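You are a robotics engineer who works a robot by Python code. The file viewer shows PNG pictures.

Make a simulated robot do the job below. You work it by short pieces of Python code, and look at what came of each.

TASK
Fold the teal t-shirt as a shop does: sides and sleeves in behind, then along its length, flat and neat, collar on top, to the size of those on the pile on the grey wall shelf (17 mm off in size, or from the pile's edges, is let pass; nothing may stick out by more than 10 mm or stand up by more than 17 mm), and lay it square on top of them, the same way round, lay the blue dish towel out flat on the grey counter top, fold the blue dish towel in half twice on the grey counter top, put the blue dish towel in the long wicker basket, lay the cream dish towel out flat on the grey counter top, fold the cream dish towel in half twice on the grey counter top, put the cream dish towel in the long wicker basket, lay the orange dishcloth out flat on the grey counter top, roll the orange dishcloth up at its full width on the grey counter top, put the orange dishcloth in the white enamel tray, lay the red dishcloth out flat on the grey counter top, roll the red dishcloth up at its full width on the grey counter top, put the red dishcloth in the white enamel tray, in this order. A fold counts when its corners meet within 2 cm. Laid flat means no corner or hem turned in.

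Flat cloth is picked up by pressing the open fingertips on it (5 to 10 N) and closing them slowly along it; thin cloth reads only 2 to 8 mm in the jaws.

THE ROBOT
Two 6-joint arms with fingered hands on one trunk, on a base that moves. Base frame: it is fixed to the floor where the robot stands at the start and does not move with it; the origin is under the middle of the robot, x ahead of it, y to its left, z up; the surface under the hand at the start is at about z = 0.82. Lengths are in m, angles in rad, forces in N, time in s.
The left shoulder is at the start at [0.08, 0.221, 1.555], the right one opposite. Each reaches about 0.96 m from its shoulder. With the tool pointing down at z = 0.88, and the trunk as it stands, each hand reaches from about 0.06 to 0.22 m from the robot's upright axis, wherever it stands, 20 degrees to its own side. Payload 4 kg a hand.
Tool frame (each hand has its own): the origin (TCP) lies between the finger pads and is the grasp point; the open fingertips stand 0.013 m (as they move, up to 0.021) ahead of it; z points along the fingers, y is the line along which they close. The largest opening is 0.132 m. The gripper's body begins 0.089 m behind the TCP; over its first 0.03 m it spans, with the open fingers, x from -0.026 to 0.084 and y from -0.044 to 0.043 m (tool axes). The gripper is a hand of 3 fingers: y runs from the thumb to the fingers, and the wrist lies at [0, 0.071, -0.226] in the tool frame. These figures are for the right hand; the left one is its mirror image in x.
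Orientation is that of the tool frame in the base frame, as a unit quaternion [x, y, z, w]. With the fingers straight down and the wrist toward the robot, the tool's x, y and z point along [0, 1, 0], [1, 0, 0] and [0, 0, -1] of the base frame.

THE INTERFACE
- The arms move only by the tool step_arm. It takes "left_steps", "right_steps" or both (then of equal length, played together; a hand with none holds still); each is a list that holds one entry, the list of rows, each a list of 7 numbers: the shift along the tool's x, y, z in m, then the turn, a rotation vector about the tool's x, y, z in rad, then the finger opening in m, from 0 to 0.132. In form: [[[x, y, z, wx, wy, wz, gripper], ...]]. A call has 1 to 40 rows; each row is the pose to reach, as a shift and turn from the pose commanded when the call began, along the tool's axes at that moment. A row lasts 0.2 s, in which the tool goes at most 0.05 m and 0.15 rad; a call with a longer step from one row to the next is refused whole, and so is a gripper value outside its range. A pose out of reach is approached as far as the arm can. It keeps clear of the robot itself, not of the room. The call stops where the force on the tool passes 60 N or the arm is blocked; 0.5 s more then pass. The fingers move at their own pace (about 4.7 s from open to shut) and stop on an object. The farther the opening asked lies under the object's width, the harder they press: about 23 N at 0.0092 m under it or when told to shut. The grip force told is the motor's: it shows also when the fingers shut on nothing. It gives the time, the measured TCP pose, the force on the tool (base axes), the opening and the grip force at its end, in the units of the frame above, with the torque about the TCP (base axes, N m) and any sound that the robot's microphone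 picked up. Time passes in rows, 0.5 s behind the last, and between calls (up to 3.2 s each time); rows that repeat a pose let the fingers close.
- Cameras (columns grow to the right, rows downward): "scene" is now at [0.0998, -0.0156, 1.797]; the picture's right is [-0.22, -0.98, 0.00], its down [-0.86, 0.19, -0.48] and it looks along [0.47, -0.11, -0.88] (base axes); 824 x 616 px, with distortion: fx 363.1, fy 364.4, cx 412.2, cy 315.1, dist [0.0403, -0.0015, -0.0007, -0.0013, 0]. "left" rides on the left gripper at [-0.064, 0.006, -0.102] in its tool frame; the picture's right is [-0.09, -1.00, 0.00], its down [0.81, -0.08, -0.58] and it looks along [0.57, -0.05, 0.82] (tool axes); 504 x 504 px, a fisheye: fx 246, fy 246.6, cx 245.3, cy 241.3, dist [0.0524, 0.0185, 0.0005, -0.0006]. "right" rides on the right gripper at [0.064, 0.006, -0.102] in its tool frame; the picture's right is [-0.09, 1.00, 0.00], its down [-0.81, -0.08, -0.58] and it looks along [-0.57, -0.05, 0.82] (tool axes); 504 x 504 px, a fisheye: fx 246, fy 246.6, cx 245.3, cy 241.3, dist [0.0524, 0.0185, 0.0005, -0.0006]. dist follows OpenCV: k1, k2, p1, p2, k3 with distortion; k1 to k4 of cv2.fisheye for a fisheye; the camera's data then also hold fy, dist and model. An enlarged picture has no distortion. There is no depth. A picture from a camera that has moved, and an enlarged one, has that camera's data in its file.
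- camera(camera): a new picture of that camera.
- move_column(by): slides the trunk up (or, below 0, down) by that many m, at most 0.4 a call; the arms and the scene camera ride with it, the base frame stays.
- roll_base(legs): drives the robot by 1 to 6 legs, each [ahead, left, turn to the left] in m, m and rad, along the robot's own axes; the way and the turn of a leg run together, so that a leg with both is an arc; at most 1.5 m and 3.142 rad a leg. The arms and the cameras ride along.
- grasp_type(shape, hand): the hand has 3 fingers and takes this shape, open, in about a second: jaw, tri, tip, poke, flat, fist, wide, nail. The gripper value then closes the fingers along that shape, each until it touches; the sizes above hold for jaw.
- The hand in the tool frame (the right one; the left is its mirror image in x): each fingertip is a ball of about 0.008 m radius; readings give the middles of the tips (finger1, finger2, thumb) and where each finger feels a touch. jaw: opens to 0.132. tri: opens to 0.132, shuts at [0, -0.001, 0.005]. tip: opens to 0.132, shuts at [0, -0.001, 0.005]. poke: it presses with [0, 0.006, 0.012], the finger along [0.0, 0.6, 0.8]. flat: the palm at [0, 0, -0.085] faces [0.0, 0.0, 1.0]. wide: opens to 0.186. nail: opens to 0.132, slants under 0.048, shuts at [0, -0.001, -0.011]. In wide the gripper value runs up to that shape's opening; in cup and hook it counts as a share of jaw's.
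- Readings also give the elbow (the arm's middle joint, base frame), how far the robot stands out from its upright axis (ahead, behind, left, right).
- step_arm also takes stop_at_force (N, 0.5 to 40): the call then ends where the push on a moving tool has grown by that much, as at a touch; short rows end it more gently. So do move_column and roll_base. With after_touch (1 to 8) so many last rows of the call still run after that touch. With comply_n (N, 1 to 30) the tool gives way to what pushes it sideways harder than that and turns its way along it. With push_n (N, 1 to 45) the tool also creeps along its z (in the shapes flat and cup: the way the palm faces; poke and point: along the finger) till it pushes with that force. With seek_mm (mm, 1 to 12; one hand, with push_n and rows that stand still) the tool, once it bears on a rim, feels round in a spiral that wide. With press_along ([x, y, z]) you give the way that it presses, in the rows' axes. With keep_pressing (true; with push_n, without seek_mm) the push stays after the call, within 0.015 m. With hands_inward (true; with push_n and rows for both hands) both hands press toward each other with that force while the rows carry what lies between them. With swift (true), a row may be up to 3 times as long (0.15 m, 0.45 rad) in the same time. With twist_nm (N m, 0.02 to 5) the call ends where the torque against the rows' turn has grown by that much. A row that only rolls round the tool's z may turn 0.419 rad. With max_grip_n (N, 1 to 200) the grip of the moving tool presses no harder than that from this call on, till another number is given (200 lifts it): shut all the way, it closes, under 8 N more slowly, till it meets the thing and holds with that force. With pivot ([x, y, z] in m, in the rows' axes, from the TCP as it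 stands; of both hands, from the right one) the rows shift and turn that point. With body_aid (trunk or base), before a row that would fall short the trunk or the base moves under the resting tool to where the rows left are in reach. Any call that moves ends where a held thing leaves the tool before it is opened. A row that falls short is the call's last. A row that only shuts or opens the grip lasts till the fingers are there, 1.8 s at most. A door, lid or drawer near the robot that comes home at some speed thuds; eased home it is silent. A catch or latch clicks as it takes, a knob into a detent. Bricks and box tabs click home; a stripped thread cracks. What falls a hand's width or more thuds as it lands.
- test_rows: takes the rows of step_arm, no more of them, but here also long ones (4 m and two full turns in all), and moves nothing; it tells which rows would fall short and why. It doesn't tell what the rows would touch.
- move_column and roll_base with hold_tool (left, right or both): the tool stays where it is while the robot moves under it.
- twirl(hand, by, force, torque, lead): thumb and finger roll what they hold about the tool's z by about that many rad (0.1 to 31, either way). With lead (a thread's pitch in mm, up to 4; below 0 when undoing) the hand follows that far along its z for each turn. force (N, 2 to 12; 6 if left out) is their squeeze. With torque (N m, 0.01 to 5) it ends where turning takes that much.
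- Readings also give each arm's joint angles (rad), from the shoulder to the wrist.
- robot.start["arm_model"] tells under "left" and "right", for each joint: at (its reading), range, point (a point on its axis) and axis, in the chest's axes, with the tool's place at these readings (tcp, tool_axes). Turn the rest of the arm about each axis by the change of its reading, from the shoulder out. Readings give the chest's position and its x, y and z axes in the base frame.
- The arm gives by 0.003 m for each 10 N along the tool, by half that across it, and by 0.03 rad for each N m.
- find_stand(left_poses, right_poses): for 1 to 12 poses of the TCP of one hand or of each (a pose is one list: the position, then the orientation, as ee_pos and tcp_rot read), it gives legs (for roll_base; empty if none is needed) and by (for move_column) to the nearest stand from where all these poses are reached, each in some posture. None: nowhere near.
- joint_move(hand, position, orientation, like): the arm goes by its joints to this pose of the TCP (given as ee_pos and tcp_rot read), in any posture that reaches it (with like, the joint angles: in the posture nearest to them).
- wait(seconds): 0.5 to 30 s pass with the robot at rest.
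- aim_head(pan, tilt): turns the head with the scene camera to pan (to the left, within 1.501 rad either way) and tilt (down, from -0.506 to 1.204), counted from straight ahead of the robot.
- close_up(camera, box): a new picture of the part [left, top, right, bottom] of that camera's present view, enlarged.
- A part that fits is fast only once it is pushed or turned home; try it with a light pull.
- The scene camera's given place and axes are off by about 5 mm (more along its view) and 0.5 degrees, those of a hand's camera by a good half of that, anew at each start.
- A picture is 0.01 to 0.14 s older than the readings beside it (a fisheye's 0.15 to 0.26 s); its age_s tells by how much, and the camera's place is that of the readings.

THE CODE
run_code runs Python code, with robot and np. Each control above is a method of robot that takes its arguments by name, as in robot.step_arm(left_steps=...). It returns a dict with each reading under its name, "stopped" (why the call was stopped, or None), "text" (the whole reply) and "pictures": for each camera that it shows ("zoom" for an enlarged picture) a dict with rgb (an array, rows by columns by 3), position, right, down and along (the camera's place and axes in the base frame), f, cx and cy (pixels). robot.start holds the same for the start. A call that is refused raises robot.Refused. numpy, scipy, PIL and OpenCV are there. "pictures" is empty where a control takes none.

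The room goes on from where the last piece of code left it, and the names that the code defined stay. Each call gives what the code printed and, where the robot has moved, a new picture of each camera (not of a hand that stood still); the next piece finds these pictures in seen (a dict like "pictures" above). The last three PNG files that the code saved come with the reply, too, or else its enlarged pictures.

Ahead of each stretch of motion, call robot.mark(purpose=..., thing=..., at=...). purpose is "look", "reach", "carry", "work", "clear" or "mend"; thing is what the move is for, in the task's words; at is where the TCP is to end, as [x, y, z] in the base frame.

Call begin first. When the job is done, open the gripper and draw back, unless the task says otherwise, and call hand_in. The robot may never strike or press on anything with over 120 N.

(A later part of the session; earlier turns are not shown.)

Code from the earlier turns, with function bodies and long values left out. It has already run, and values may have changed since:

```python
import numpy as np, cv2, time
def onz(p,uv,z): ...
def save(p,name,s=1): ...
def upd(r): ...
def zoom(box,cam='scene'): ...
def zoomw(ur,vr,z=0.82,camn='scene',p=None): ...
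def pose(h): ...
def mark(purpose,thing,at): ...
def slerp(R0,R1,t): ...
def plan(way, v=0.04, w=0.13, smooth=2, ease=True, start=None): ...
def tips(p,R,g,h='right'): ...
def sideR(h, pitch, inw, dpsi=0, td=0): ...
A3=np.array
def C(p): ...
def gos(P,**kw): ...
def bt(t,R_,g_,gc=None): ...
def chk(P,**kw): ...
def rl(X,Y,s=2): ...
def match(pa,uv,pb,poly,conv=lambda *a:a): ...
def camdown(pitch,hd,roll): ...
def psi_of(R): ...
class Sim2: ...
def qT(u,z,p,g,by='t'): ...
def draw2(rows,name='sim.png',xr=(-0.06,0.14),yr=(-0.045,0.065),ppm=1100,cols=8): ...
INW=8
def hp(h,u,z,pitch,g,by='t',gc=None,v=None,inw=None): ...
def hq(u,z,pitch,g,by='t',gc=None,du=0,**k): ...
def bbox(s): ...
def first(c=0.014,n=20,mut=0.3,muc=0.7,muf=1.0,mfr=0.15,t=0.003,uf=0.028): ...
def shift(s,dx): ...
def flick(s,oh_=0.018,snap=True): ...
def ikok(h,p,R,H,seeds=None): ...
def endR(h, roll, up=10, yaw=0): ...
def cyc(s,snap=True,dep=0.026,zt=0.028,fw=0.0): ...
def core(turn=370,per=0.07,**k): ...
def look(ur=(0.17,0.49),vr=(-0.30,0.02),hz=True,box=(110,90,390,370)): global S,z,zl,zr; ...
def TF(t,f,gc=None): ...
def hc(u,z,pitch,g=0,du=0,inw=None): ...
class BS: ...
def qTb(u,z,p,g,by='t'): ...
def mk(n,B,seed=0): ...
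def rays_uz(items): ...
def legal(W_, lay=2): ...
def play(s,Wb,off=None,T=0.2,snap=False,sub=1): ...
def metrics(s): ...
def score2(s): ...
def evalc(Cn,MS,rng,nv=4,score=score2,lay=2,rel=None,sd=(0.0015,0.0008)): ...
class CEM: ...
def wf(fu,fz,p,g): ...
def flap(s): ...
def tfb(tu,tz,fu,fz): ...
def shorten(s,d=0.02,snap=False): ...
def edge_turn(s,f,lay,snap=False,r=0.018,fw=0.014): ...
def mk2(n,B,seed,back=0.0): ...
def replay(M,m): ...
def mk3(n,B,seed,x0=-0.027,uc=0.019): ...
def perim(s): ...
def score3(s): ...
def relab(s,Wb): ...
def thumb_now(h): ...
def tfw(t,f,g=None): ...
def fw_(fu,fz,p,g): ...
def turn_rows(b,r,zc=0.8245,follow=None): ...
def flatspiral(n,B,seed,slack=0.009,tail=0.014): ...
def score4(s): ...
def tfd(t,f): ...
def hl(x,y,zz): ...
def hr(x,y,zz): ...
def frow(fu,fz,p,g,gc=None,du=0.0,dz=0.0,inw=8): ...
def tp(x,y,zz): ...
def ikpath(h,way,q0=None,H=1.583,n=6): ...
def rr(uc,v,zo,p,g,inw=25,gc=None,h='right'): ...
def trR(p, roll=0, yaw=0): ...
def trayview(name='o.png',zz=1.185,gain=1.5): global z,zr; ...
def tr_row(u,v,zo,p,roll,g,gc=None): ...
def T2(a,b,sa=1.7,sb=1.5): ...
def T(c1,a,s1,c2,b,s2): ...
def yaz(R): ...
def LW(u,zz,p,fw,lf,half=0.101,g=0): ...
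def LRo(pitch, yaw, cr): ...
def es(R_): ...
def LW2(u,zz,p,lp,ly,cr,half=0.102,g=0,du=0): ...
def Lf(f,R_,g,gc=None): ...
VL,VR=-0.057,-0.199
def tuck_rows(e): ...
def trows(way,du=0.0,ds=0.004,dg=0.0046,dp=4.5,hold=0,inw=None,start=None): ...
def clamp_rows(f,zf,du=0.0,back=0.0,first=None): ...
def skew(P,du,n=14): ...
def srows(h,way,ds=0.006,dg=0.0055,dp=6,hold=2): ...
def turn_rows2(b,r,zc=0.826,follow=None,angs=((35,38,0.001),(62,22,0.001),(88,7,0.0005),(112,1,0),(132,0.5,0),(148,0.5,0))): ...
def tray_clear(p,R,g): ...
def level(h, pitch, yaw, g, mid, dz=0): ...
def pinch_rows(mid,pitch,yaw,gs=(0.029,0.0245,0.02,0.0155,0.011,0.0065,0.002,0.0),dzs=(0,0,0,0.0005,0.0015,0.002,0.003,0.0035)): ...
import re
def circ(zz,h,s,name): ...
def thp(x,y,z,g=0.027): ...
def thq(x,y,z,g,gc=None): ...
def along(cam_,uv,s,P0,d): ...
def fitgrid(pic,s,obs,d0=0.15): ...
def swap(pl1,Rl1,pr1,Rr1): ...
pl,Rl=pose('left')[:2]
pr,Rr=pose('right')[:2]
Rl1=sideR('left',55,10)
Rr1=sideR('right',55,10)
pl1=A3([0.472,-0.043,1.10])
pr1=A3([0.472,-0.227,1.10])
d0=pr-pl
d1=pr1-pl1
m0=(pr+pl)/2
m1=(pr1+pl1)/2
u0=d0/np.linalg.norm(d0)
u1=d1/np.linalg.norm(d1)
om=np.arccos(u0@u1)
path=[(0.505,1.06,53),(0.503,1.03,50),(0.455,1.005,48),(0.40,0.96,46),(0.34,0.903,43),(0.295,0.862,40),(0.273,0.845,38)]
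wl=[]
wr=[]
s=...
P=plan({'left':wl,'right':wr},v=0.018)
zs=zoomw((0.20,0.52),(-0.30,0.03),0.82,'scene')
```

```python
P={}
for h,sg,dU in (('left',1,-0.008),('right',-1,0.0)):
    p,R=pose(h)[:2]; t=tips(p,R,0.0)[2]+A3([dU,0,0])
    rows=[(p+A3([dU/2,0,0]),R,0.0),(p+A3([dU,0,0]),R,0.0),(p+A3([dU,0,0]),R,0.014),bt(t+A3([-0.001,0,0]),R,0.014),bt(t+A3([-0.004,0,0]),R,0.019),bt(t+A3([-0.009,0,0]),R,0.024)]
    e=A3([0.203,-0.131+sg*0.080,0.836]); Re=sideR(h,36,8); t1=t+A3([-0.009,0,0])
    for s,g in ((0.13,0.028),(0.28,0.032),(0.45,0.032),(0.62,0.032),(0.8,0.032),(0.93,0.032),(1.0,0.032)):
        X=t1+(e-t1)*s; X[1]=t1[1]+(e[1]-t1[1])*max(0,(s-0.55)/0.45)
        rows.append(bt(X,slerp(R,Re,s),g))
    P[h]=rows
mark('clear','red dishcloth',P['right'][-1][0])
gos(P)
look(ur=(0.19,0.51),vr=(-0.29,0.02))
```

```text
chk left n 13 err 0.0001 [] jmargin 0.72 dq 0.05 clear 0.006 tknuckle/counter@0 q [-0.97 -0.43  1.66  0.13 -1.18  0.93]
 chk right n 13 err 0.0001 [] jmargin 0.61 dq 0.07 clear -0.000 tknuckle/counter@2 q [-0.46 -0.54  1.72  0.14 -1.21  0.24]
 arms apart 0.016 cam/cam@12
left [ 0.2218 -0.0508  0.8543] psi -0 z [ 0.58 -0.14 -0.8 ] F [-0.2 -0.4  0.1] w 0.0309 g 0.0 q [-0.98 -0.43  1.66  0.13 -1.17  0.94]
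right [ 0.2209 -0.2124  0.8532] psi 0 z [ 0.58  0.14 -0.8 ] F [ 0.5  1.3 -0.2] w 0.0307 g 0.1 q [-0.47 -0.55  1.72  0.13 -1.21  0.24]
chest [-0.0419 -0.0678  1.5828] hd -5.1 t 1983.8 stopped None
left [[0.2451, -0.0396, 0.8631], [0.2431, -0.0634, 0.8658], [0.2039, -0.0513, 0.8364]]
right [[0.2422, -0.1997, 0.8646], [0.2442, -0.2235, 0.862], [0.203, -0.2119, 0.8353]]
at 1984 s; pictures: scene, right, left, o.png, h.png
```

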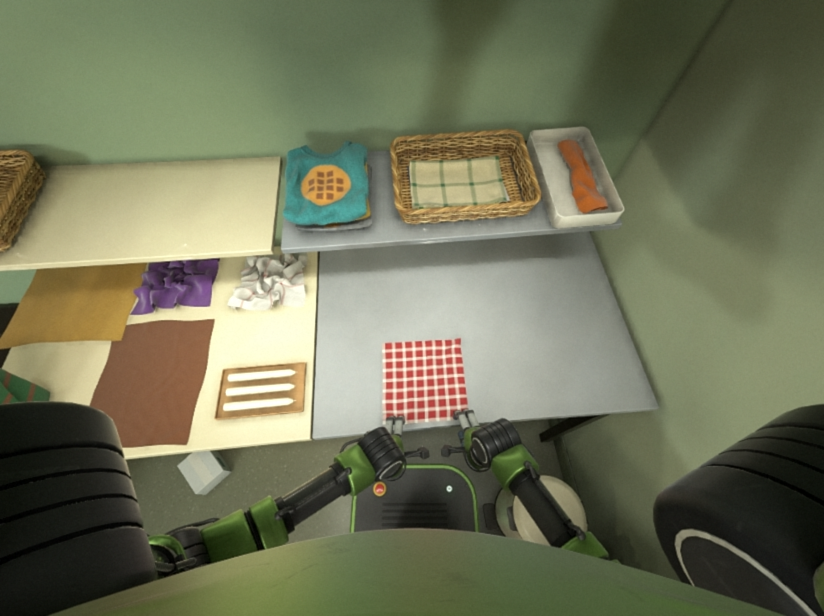

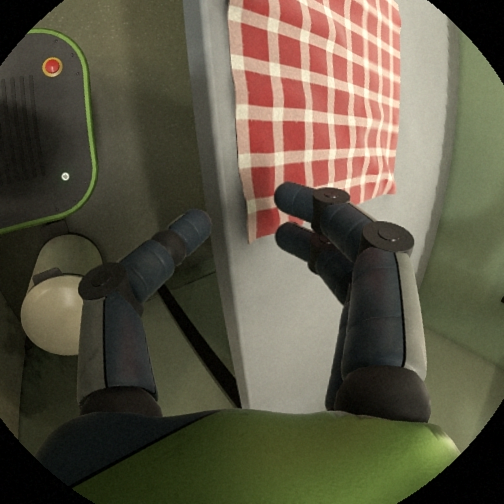

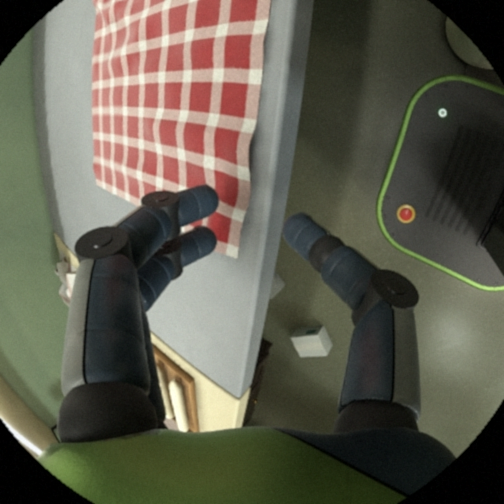

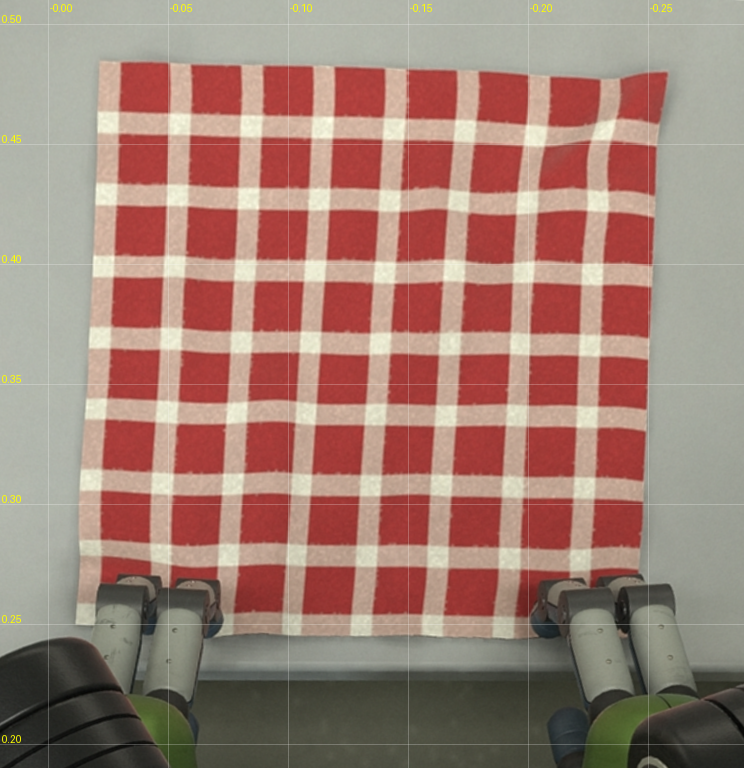

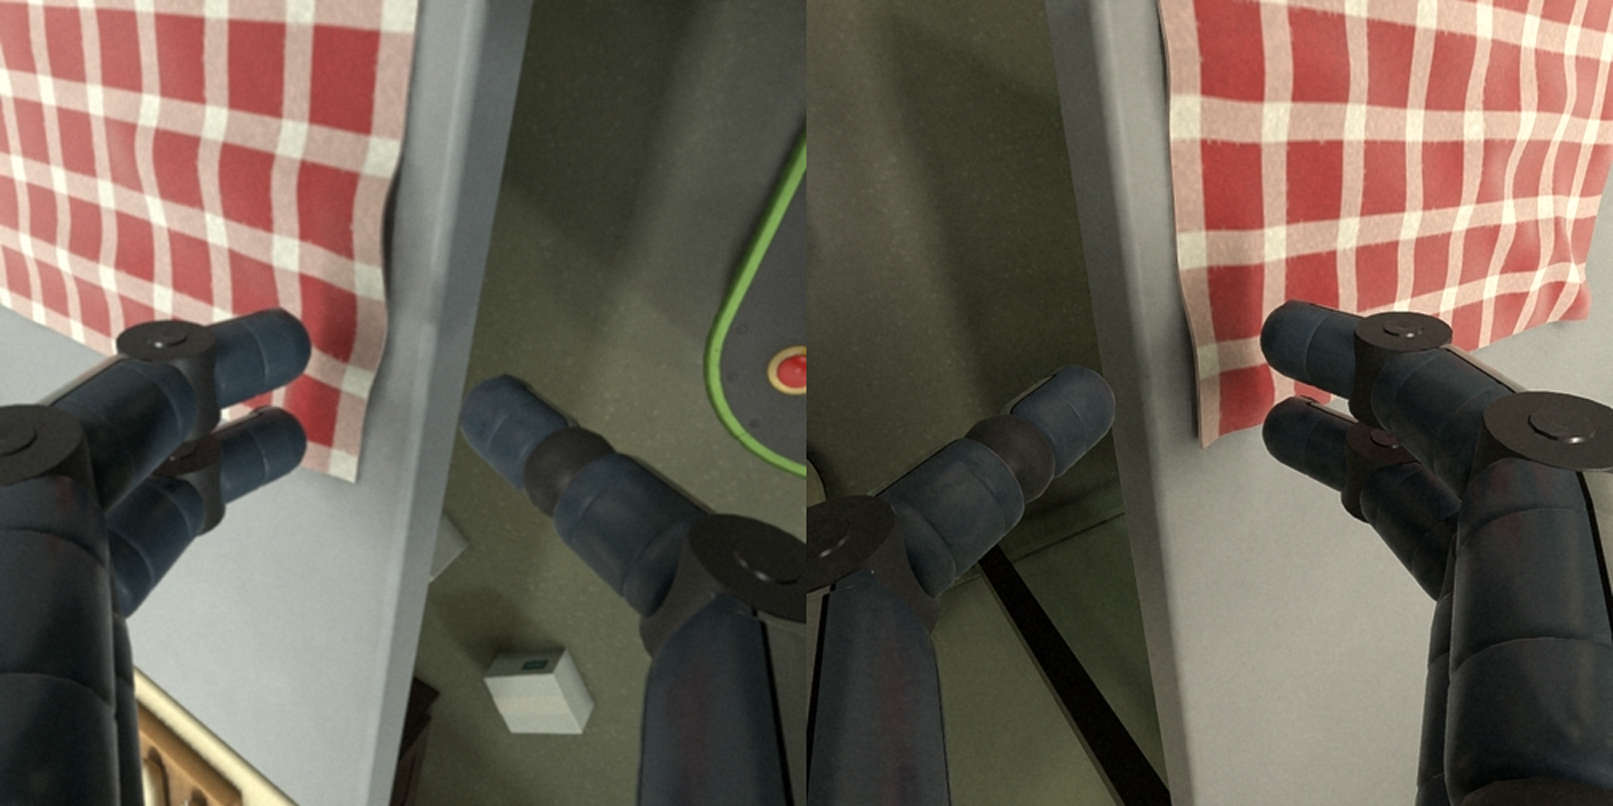

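```python
upd(robot.wait(seconds=1.5))
zs=zoomw((0.42,0.50),(-0.28,-0.19),0.82,'scene'); save(zs,'a.png',1.0)
zr=zoom([360,150,420,210],'right'); save(zr,'b.png',1.6)
zl=zoom([200,215,270,285],'left'); zr2=zoom([225,200,295,270],'right'); save(np.hstack([zl['rgb'],zr2['rgb']]),'c.png',1.4)
```

```text
at 1985 s; pictures: scene, a.png, b.png, c.png
```

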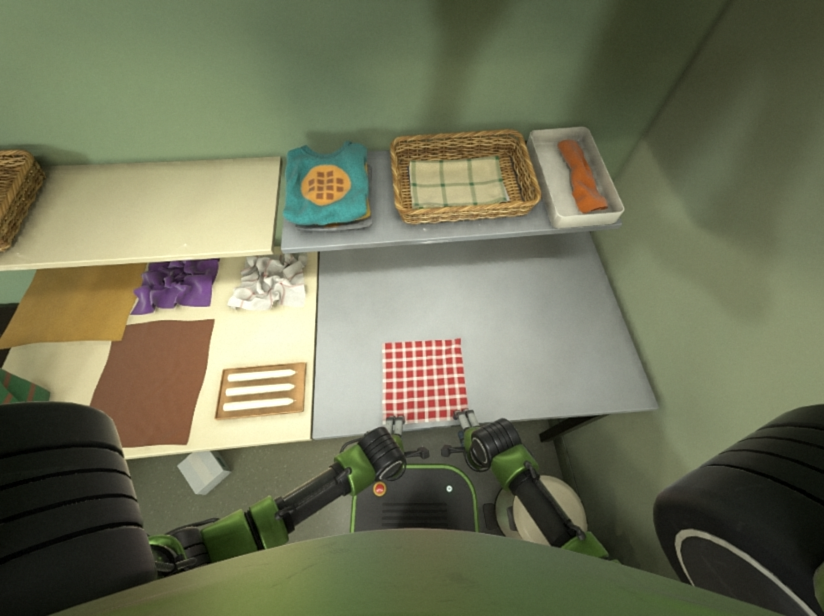

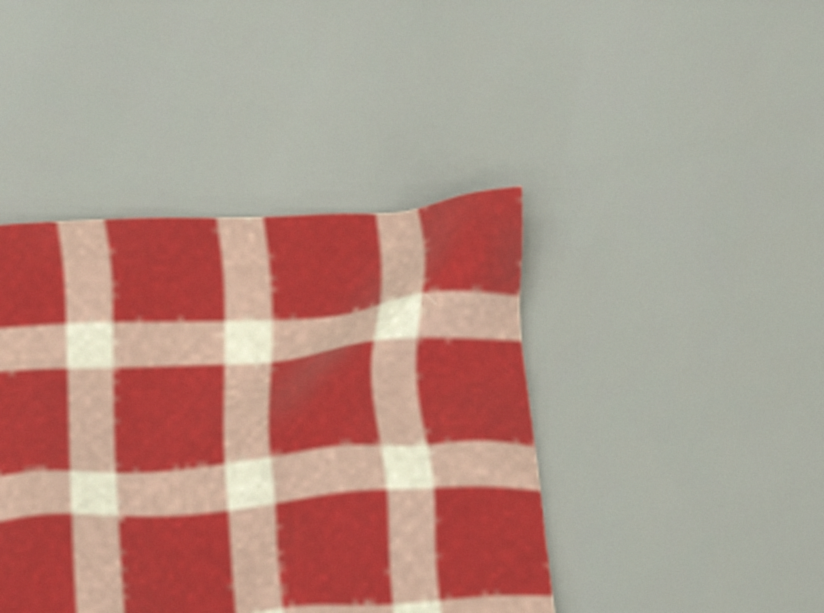

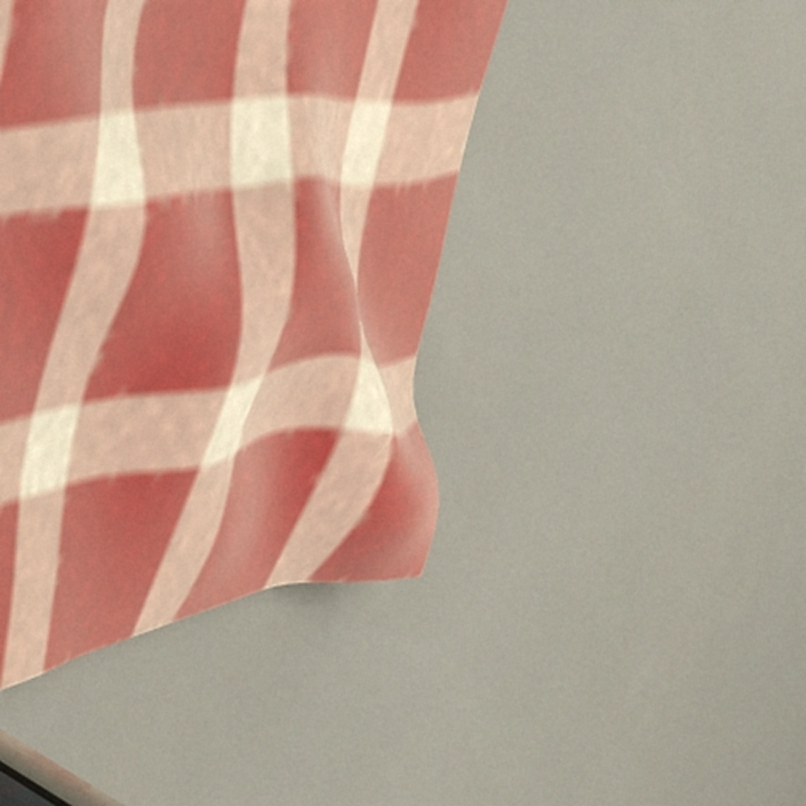

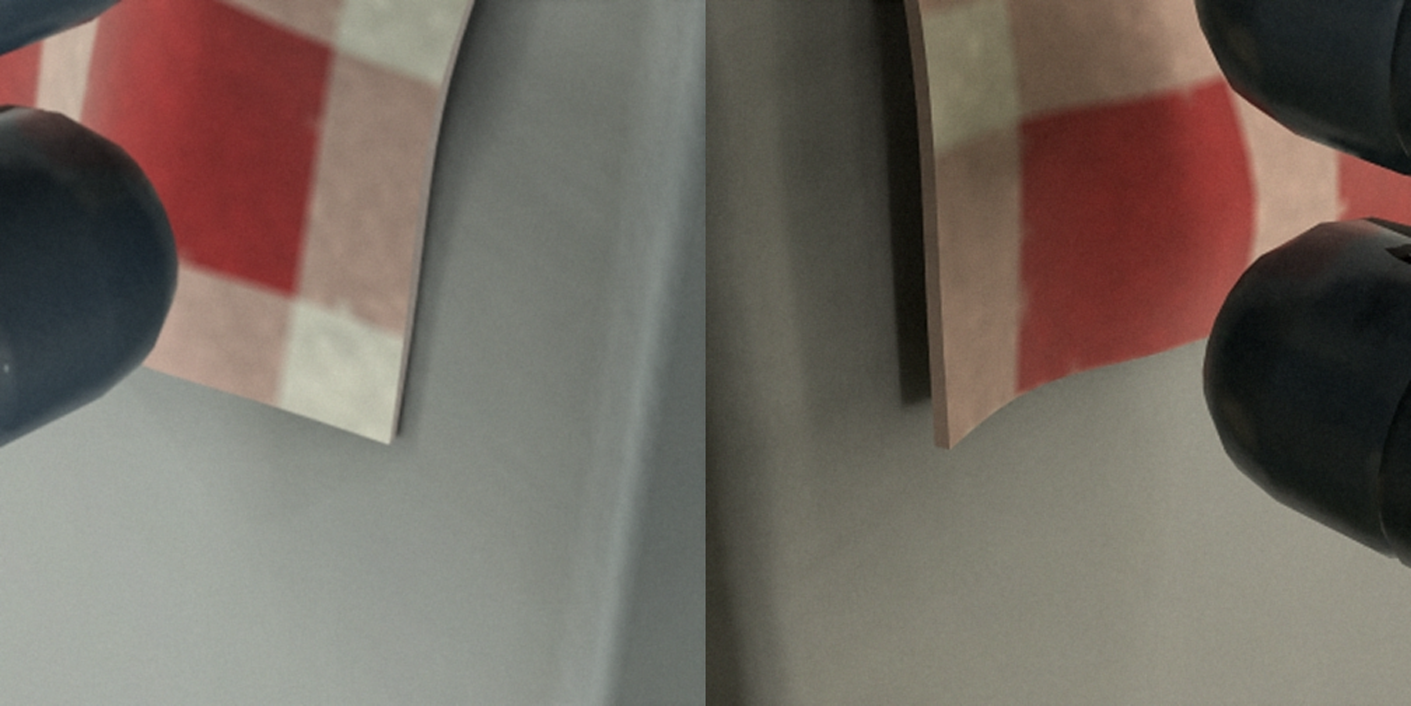

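```python
VL,VR=-0.056,-0.198
f=0.269
way=[fw_(0.263,0.846,38,0.046),tfw((0.2125,0.788),(f,0.834)),tfw((0.213,0.784),(f,0.8293)),tfw((0.2125,0.784),(0.255,0.8293)),tfw((0.216,0.787),(0.238,0.8295)),tfw((0.217,0.793),(0.2352,0.8293)),tfw((0.2185,0.802),(0.2325,0.8288)),tfw((0.2185,0.813),(0.2305,0.8308)),tfw((0.2195,0.8215),(0.2305,0.8345),0)]
P=trows(way,du=[0.002,0.002,0.002,0.001,0,0,0,0,0],hold=2,ds=0.006,dg=0.0052)
mark('work','red dishcloth',P['right'][-1][0])
gos(P,max_grip_n=6)
look(ur=(0.17,0.49),vr=(-0.29,0.02))
```

```text
chk left n 27 err 0.0001 [] jmargin 0.39 dq 0.15 clear 0.038 tknuckle/counter@8 q [-1.24 -0.4   1.48 -0.16 -0.95  1.31]
 chk right n 27 err 0.0001 [] jmargin 0.60 dq 0.29 clear 0.038 tknuckle/counter@20 q [-0.75 -0.55  1.56 -0.02 -0.81  0.58]
 arms apart -0.002 cam/cam@20
left [ 0.2222 -0.0553  0.831 ] psi 0 z [ 0.76 -0.13 -0.64] F [-0.7 -0.7 -0.3] w 0.0037 g 5.9 q [-1.25 -0.4   1.48 -0.18 -0.95  1.34]
right [ 0.2219 -0.1984  0.831 ] psi -0 z [ 0.76  0.14 -0.64] F [-1.2  1.1 -0.7] w 0.0 g 4.9 q [-0.78 -0.56  1.56 -0.04 -0.81  0.62]
chest [-0.0421 -0.0679  1.5828] hd -5.1 t 1991.2 stopped None
left [[0.2324, -0.044, 0.8329], [0.23, -0.0678, 0.835], [0.2195, -0.0558, 0.8216]]
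right [[0.2296, -0.1859, 0.835], [0.2321, -0.2097, 0.8329], [0.2191, -0.1979, 0.8216]]
at 1991 s; pictures: scene, right, left, o.png, h.png
```

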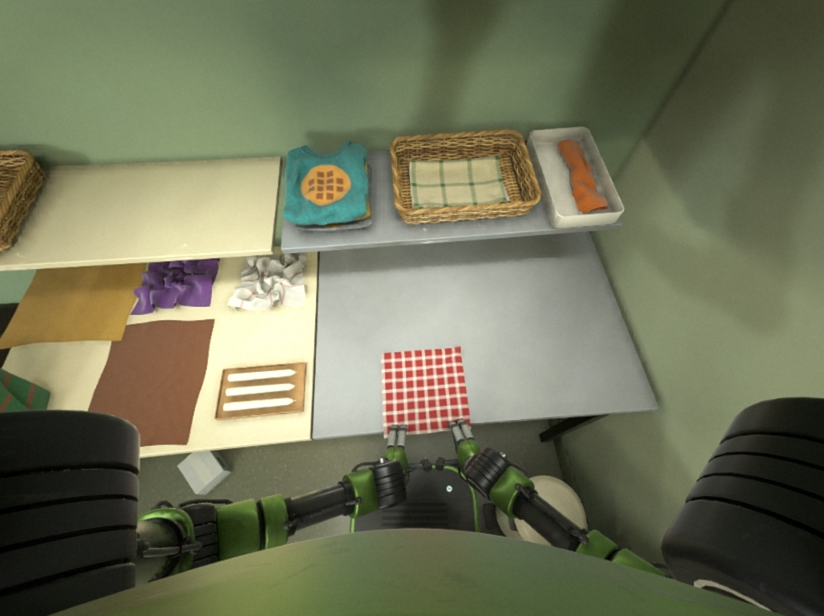

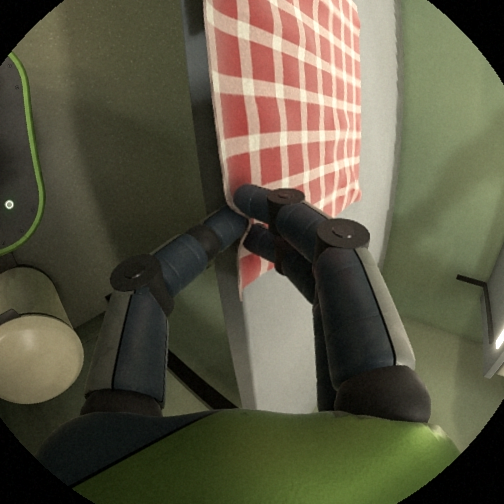

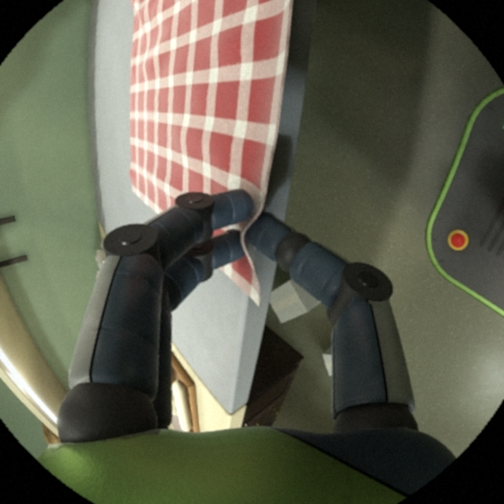

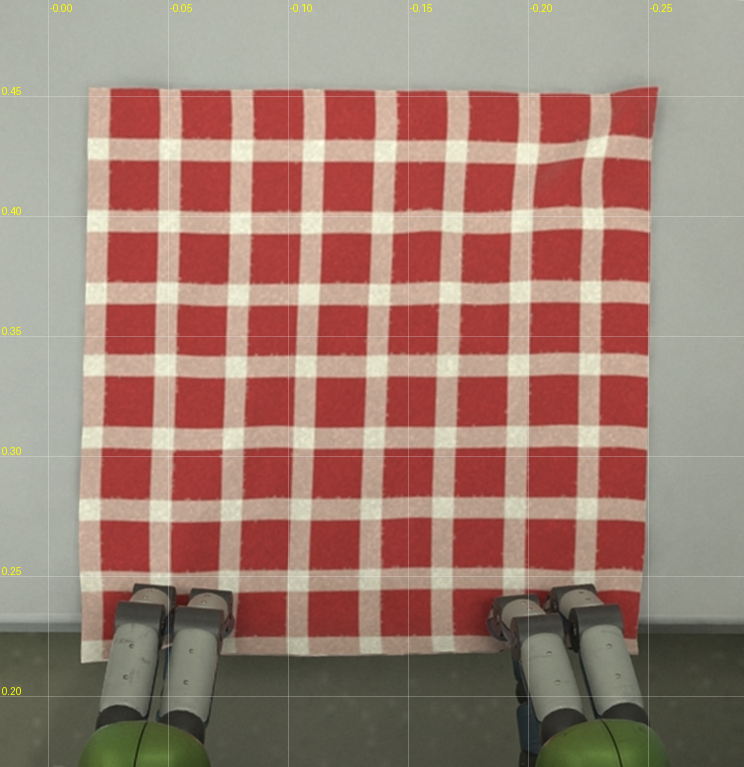

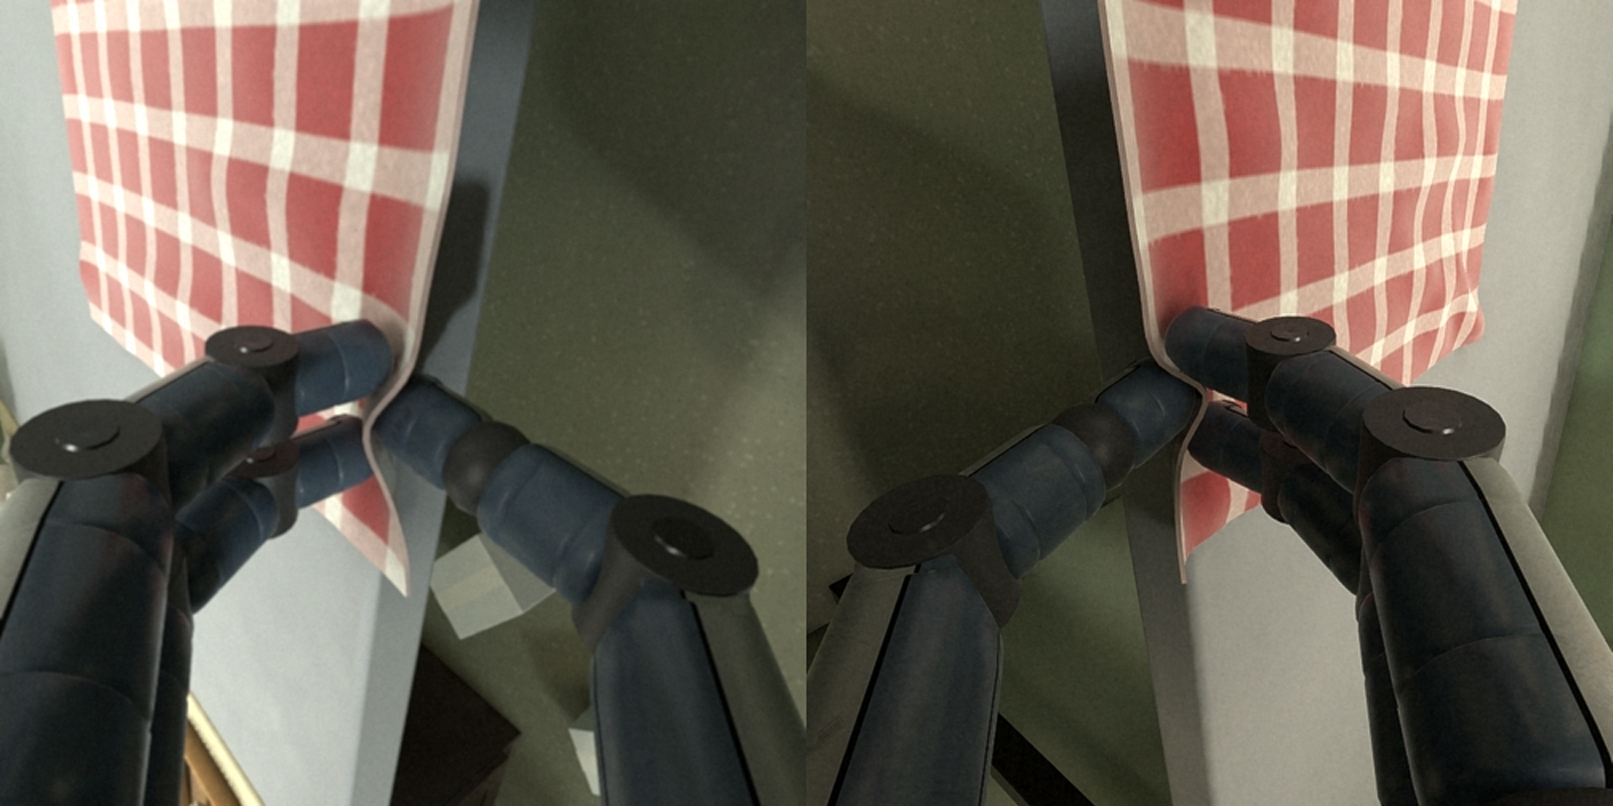

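```python
P=tuck_rows(0.2615)
mark('work','red dishcloth',P['right'][-1][0])
gos(P)
look(ur=(0.17,0.49),vr=(-0.29,0.02))
```

```text
chk left n 19 err 0.0000 [] jmargin 0.21 dq 0.15 clear 0.032 tknuckle/counter@18 q [-0.43 -0.02  1.27  0.43 -1.79  0.44]
 chk right n 19 err 0.0001 [] jmargin 0.10 dq 0.14 clear 0.032 tknuckle/counter@18 q [-0.28 -0.02  1.27  0.24 -1.89  0.14]
 arms apart -0.003 cam/cam@0
left [ 0.2859 -0.0555  0.8368] psi -0 z [ 0.02 -0.14 -0.99] F [-0.8 -1.4 -0.2] w 0.0253 g 0.1 q [-0.44 -0.03  1.28  0.43 -1.79  0.44]
right [ 0.2861 -0.1987  0.8371] psi -0 z [ 0.02  0.14 -0.99] F [0.2 1.4 0.7] w 0.0254 g 0.0 q [-0.28 -0.03  1.28  0.24 -1.89  0.14]
chest [-0.04   -0.0681  1.5828] hd -5.1 t 1996.0 stopped None
left [[0.307, -0.0444, 0.8306], [0.3069, -0.0682, 0.834], [0.2639, -0.056, 0.8324]]
right [[0.3072, -0.1862, 0.8343], [0.3072, -0.2099, 0.831], [0.2642, -0.1982, 0.8326]]
at 1996 s; pictures: scene, right, left, o.png, h.png
```

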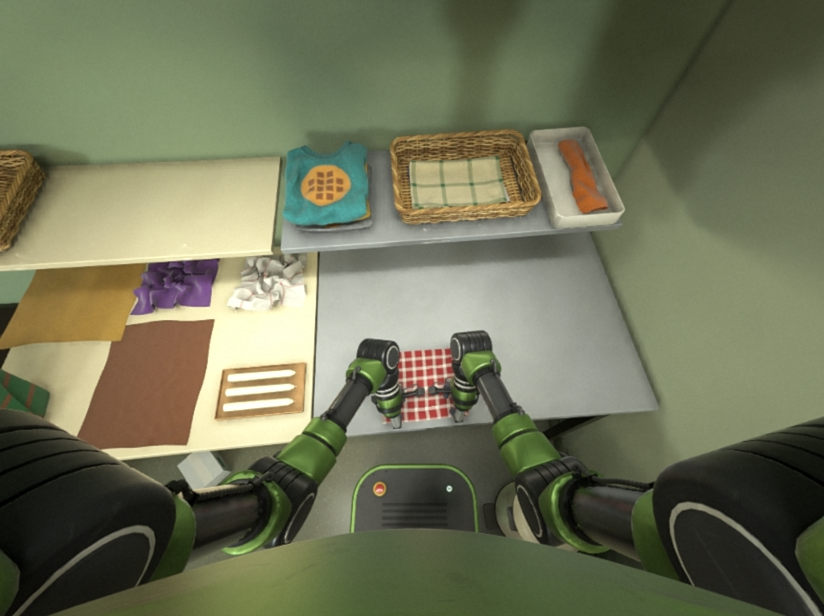

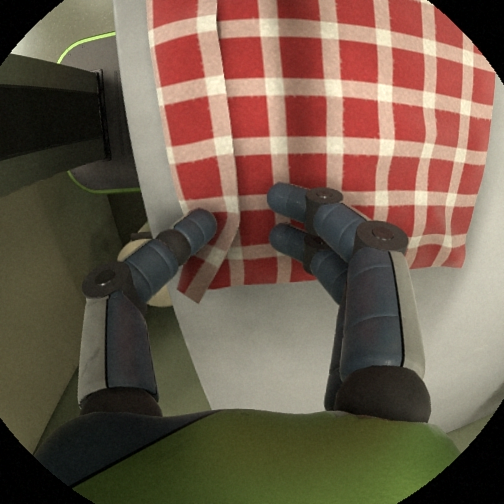

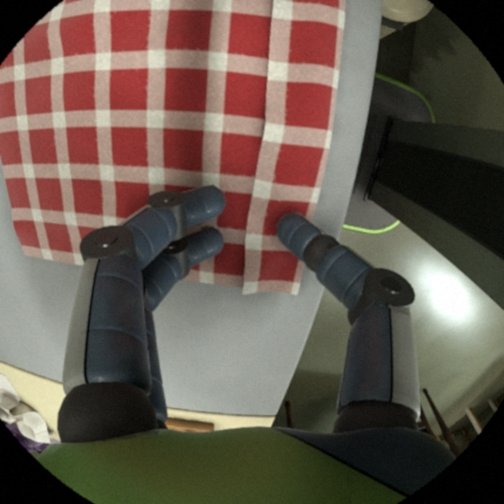

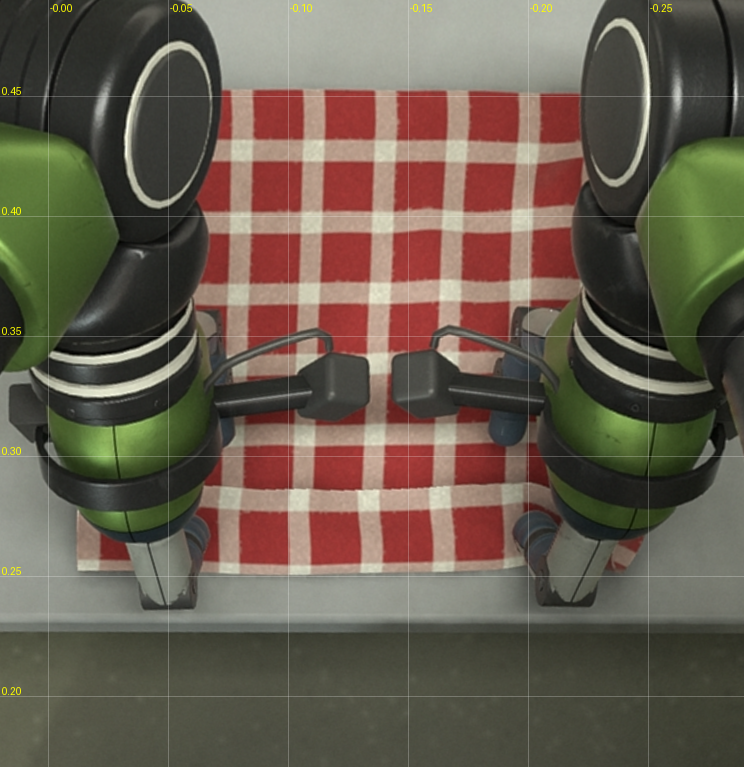

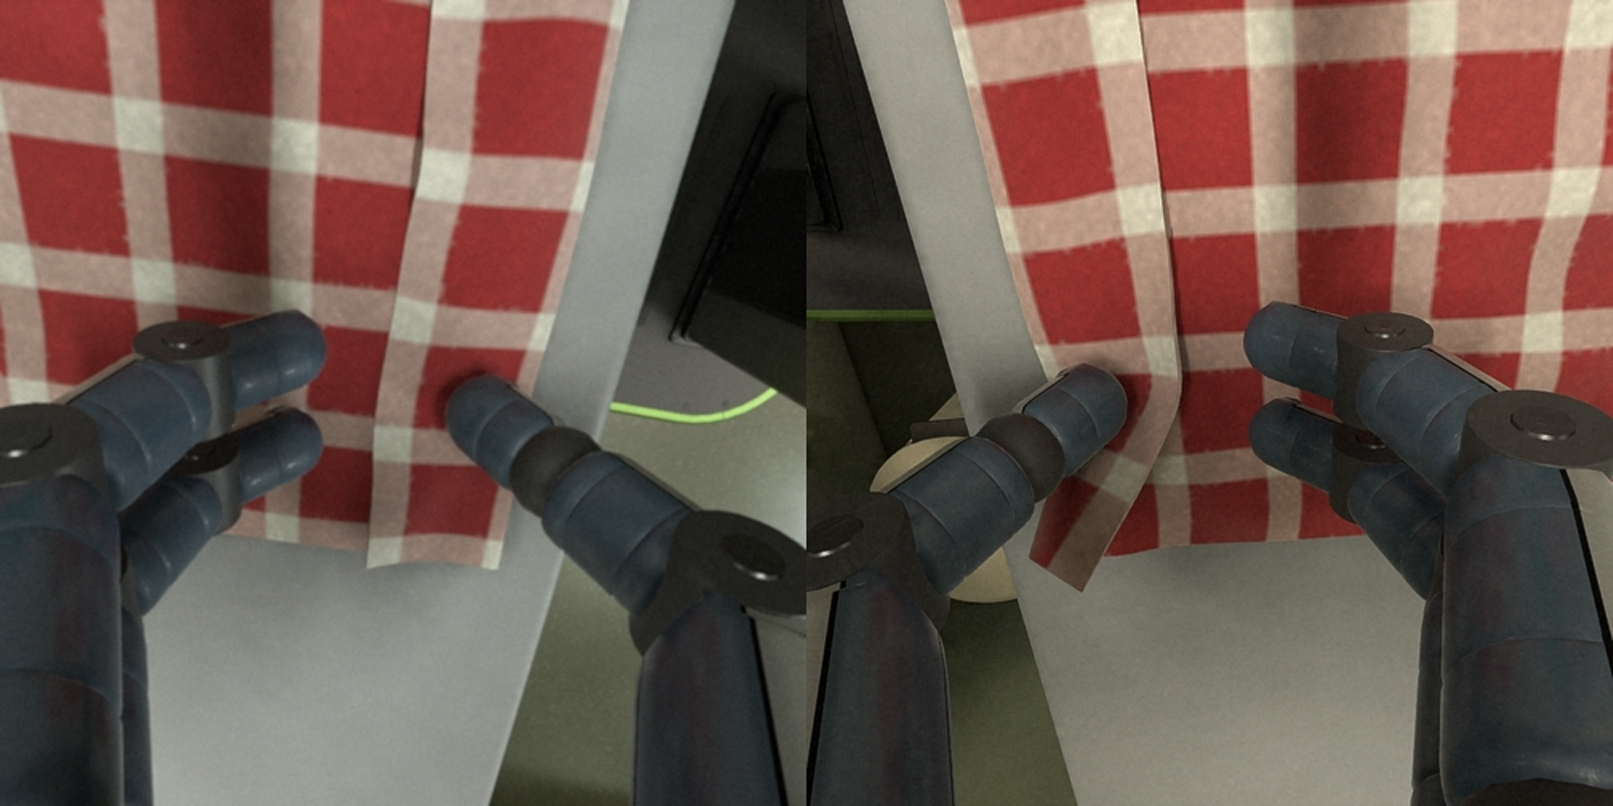

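```python
zr=zoom([150,190,280,320],'right'); save(zr,'a.png',1.8)
zs=zoomw((0.23,0.30),(-0.27,-0.19),0.83,'scene'); save(zs,'b.png',1.0)
```

```text
at 1996 s; pictures: a.png, b.png
```

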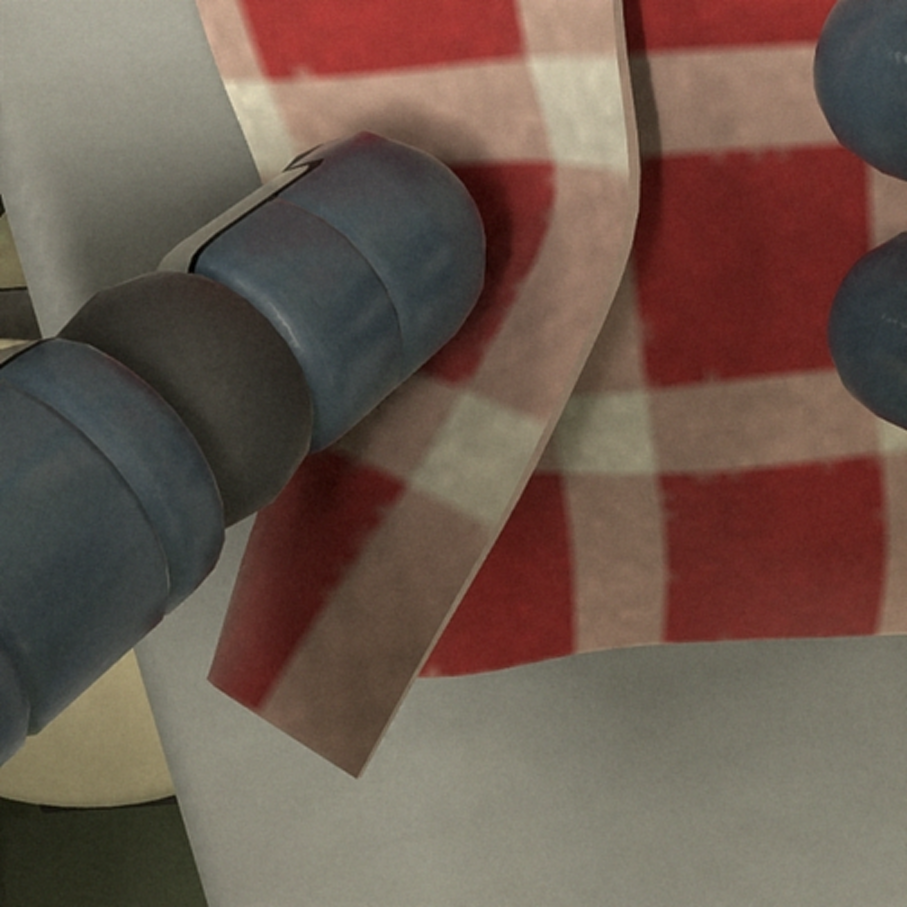

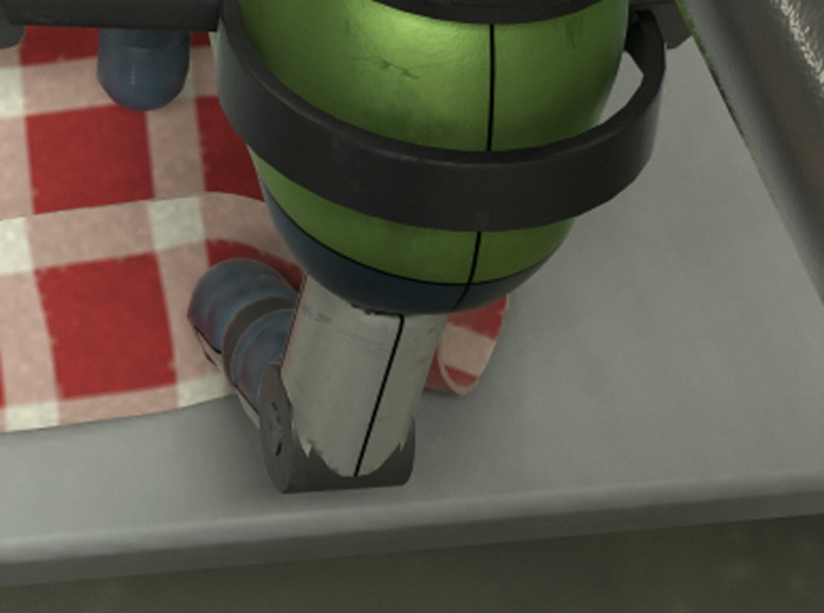

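```python
rows=[hp('right',0.2635,0.8338,6,0.0254,v=-0.201),hp('right',0.263,0.835,9,0.0254,v=-0.208),hp('right',0.2635,0.8355,10,0.0254,v=-0.216),hp('right',0.2645,0.835,10,0.0254,v=-0.224),hp('right',0.266,0.8335,10,0.0254,v=-0.231),hp('right',0.267,0.832,10,0.0254,v=-0.234),hp('right',0.267,0.832,10,0.0254,v=-0.234)]
gos({'right':rows})
zr=zoom([120,120,330,330],'right'); save(zr,'a.png',1.6)
```

```text
chk right n 7 err 0.0000 [] jmargin 0.17 dq 0.08 clear 0.025 tknuckle/counter@5 q [-0.18 -0.14  1.42  0.16 -1.8   0.03]
 arms apart 0.002 cam/cam@0
left [ 0.2858 -0.0555  0.8367] psi -0 z [ 0.02 -0.14 -0.99] F [-0.2 -1.1 -0.2] w 0.0253 g 0.0 q [-0.44 -0.03  1.28  0.43 -1.79  0.44]
right [ 0.2882 -0.234   0.8398] psi 0 z [ 0.17  0.14 -0.98] F [0.4 1.7 0.9] w 0.0258 g 0.1 q [-0.18 -0.14  1.42  0.16 -1.8   0.03]
chest [-0.0403 -0.068   1.5828] hd -5.1 t 1997.8 stopped None
at 1998 s; pictures: scene, right, a.png
```

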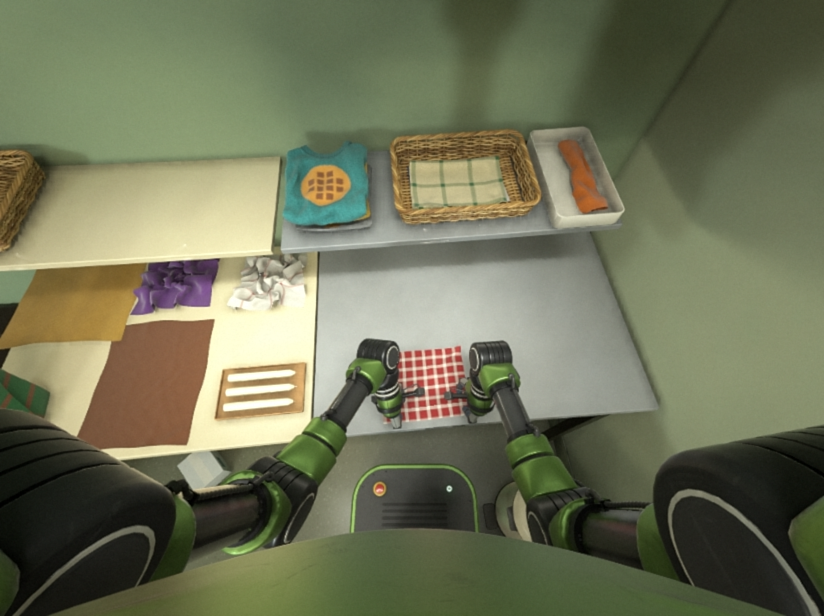

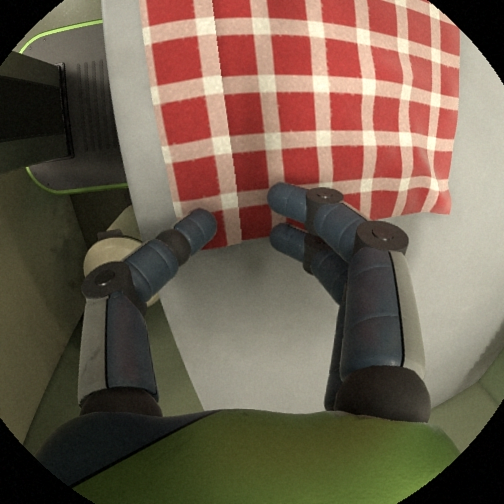

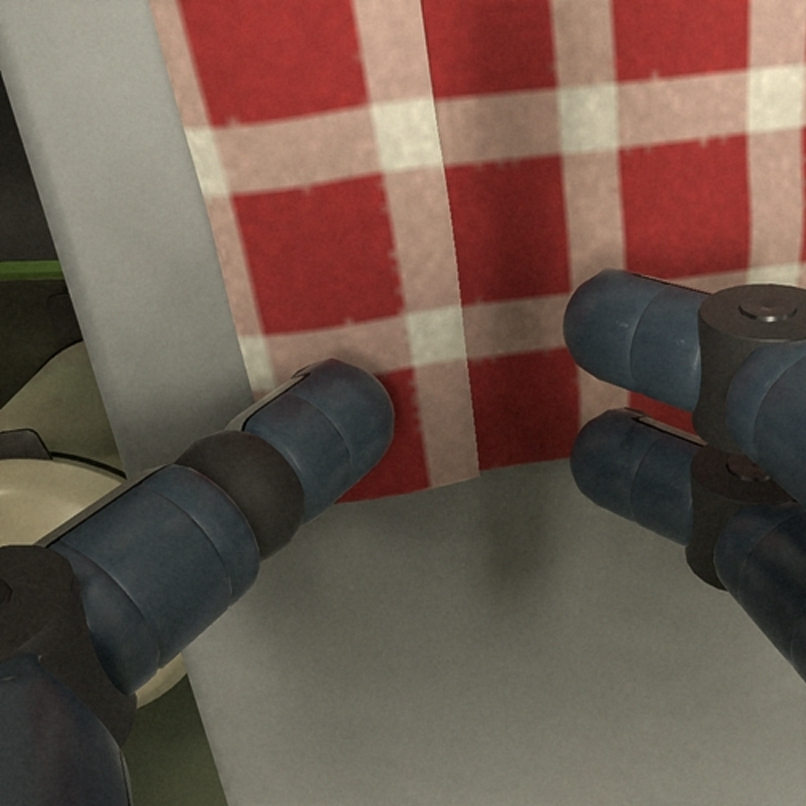

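```python
P=trows([(0.259,0.85,3,0.033)],ds=0.005,dg=0.004)
mark('work','red dishcloth',A3([0.222,-0.198,0.831]))
gos(P)
look(ur=(0.17,0.49),vr=(-0.29,0.02))
```

```text
chk left n 4 err 0.0000 [] jmargin 0.19 dq 0.07 clear 0.033 tknuckle/counter@0 q [-0.44 -0.07  1.38  0.42 -1.82  0.48]
 chk right n 4 err 0.0000 [] jmargin 0.08 dq 0.08 clear 0.033 tknuckle/counter@0 q [-0.28 -0.07  1.38  0.24 -1.93  0.15]
 arms apart -0.002 cam/cam@3
left [ 0.2841 -0.0553  0.855 ] psi 0 z [ 0.05 -0.14 -0.99] F [-0.4 -1.2 -0.8] w 0.0312 g 0.0 q [-0.45 -0.08  1.39  0.42 -1.82  0.48]
right [ 0.2839 -0.199   0.8549] psi 0 z [ 0.05  0.14 -0.99] F [0.9 1.1 0.2] w 0.0323 g 0.1 q [-0.29 -0.08  1.39  0.24 -1.93  0.16]
chest [-0.04   -0.0679  1.5828] hd -5.1 t 1999.0 stopped None
left [[0.3089, -0.044, 0.8497], [0.3087, -0.0678, 0.853], [0.2588, -0.0559, 0.8497]]
right [[0.3085, -0.1864, 0.8529], [0.3088, -0.2102, 0.8496], [0.2587, -0.1985, 0.8496]]
at 1999 s; pictures: scene, right, left, o.png, h.png
```

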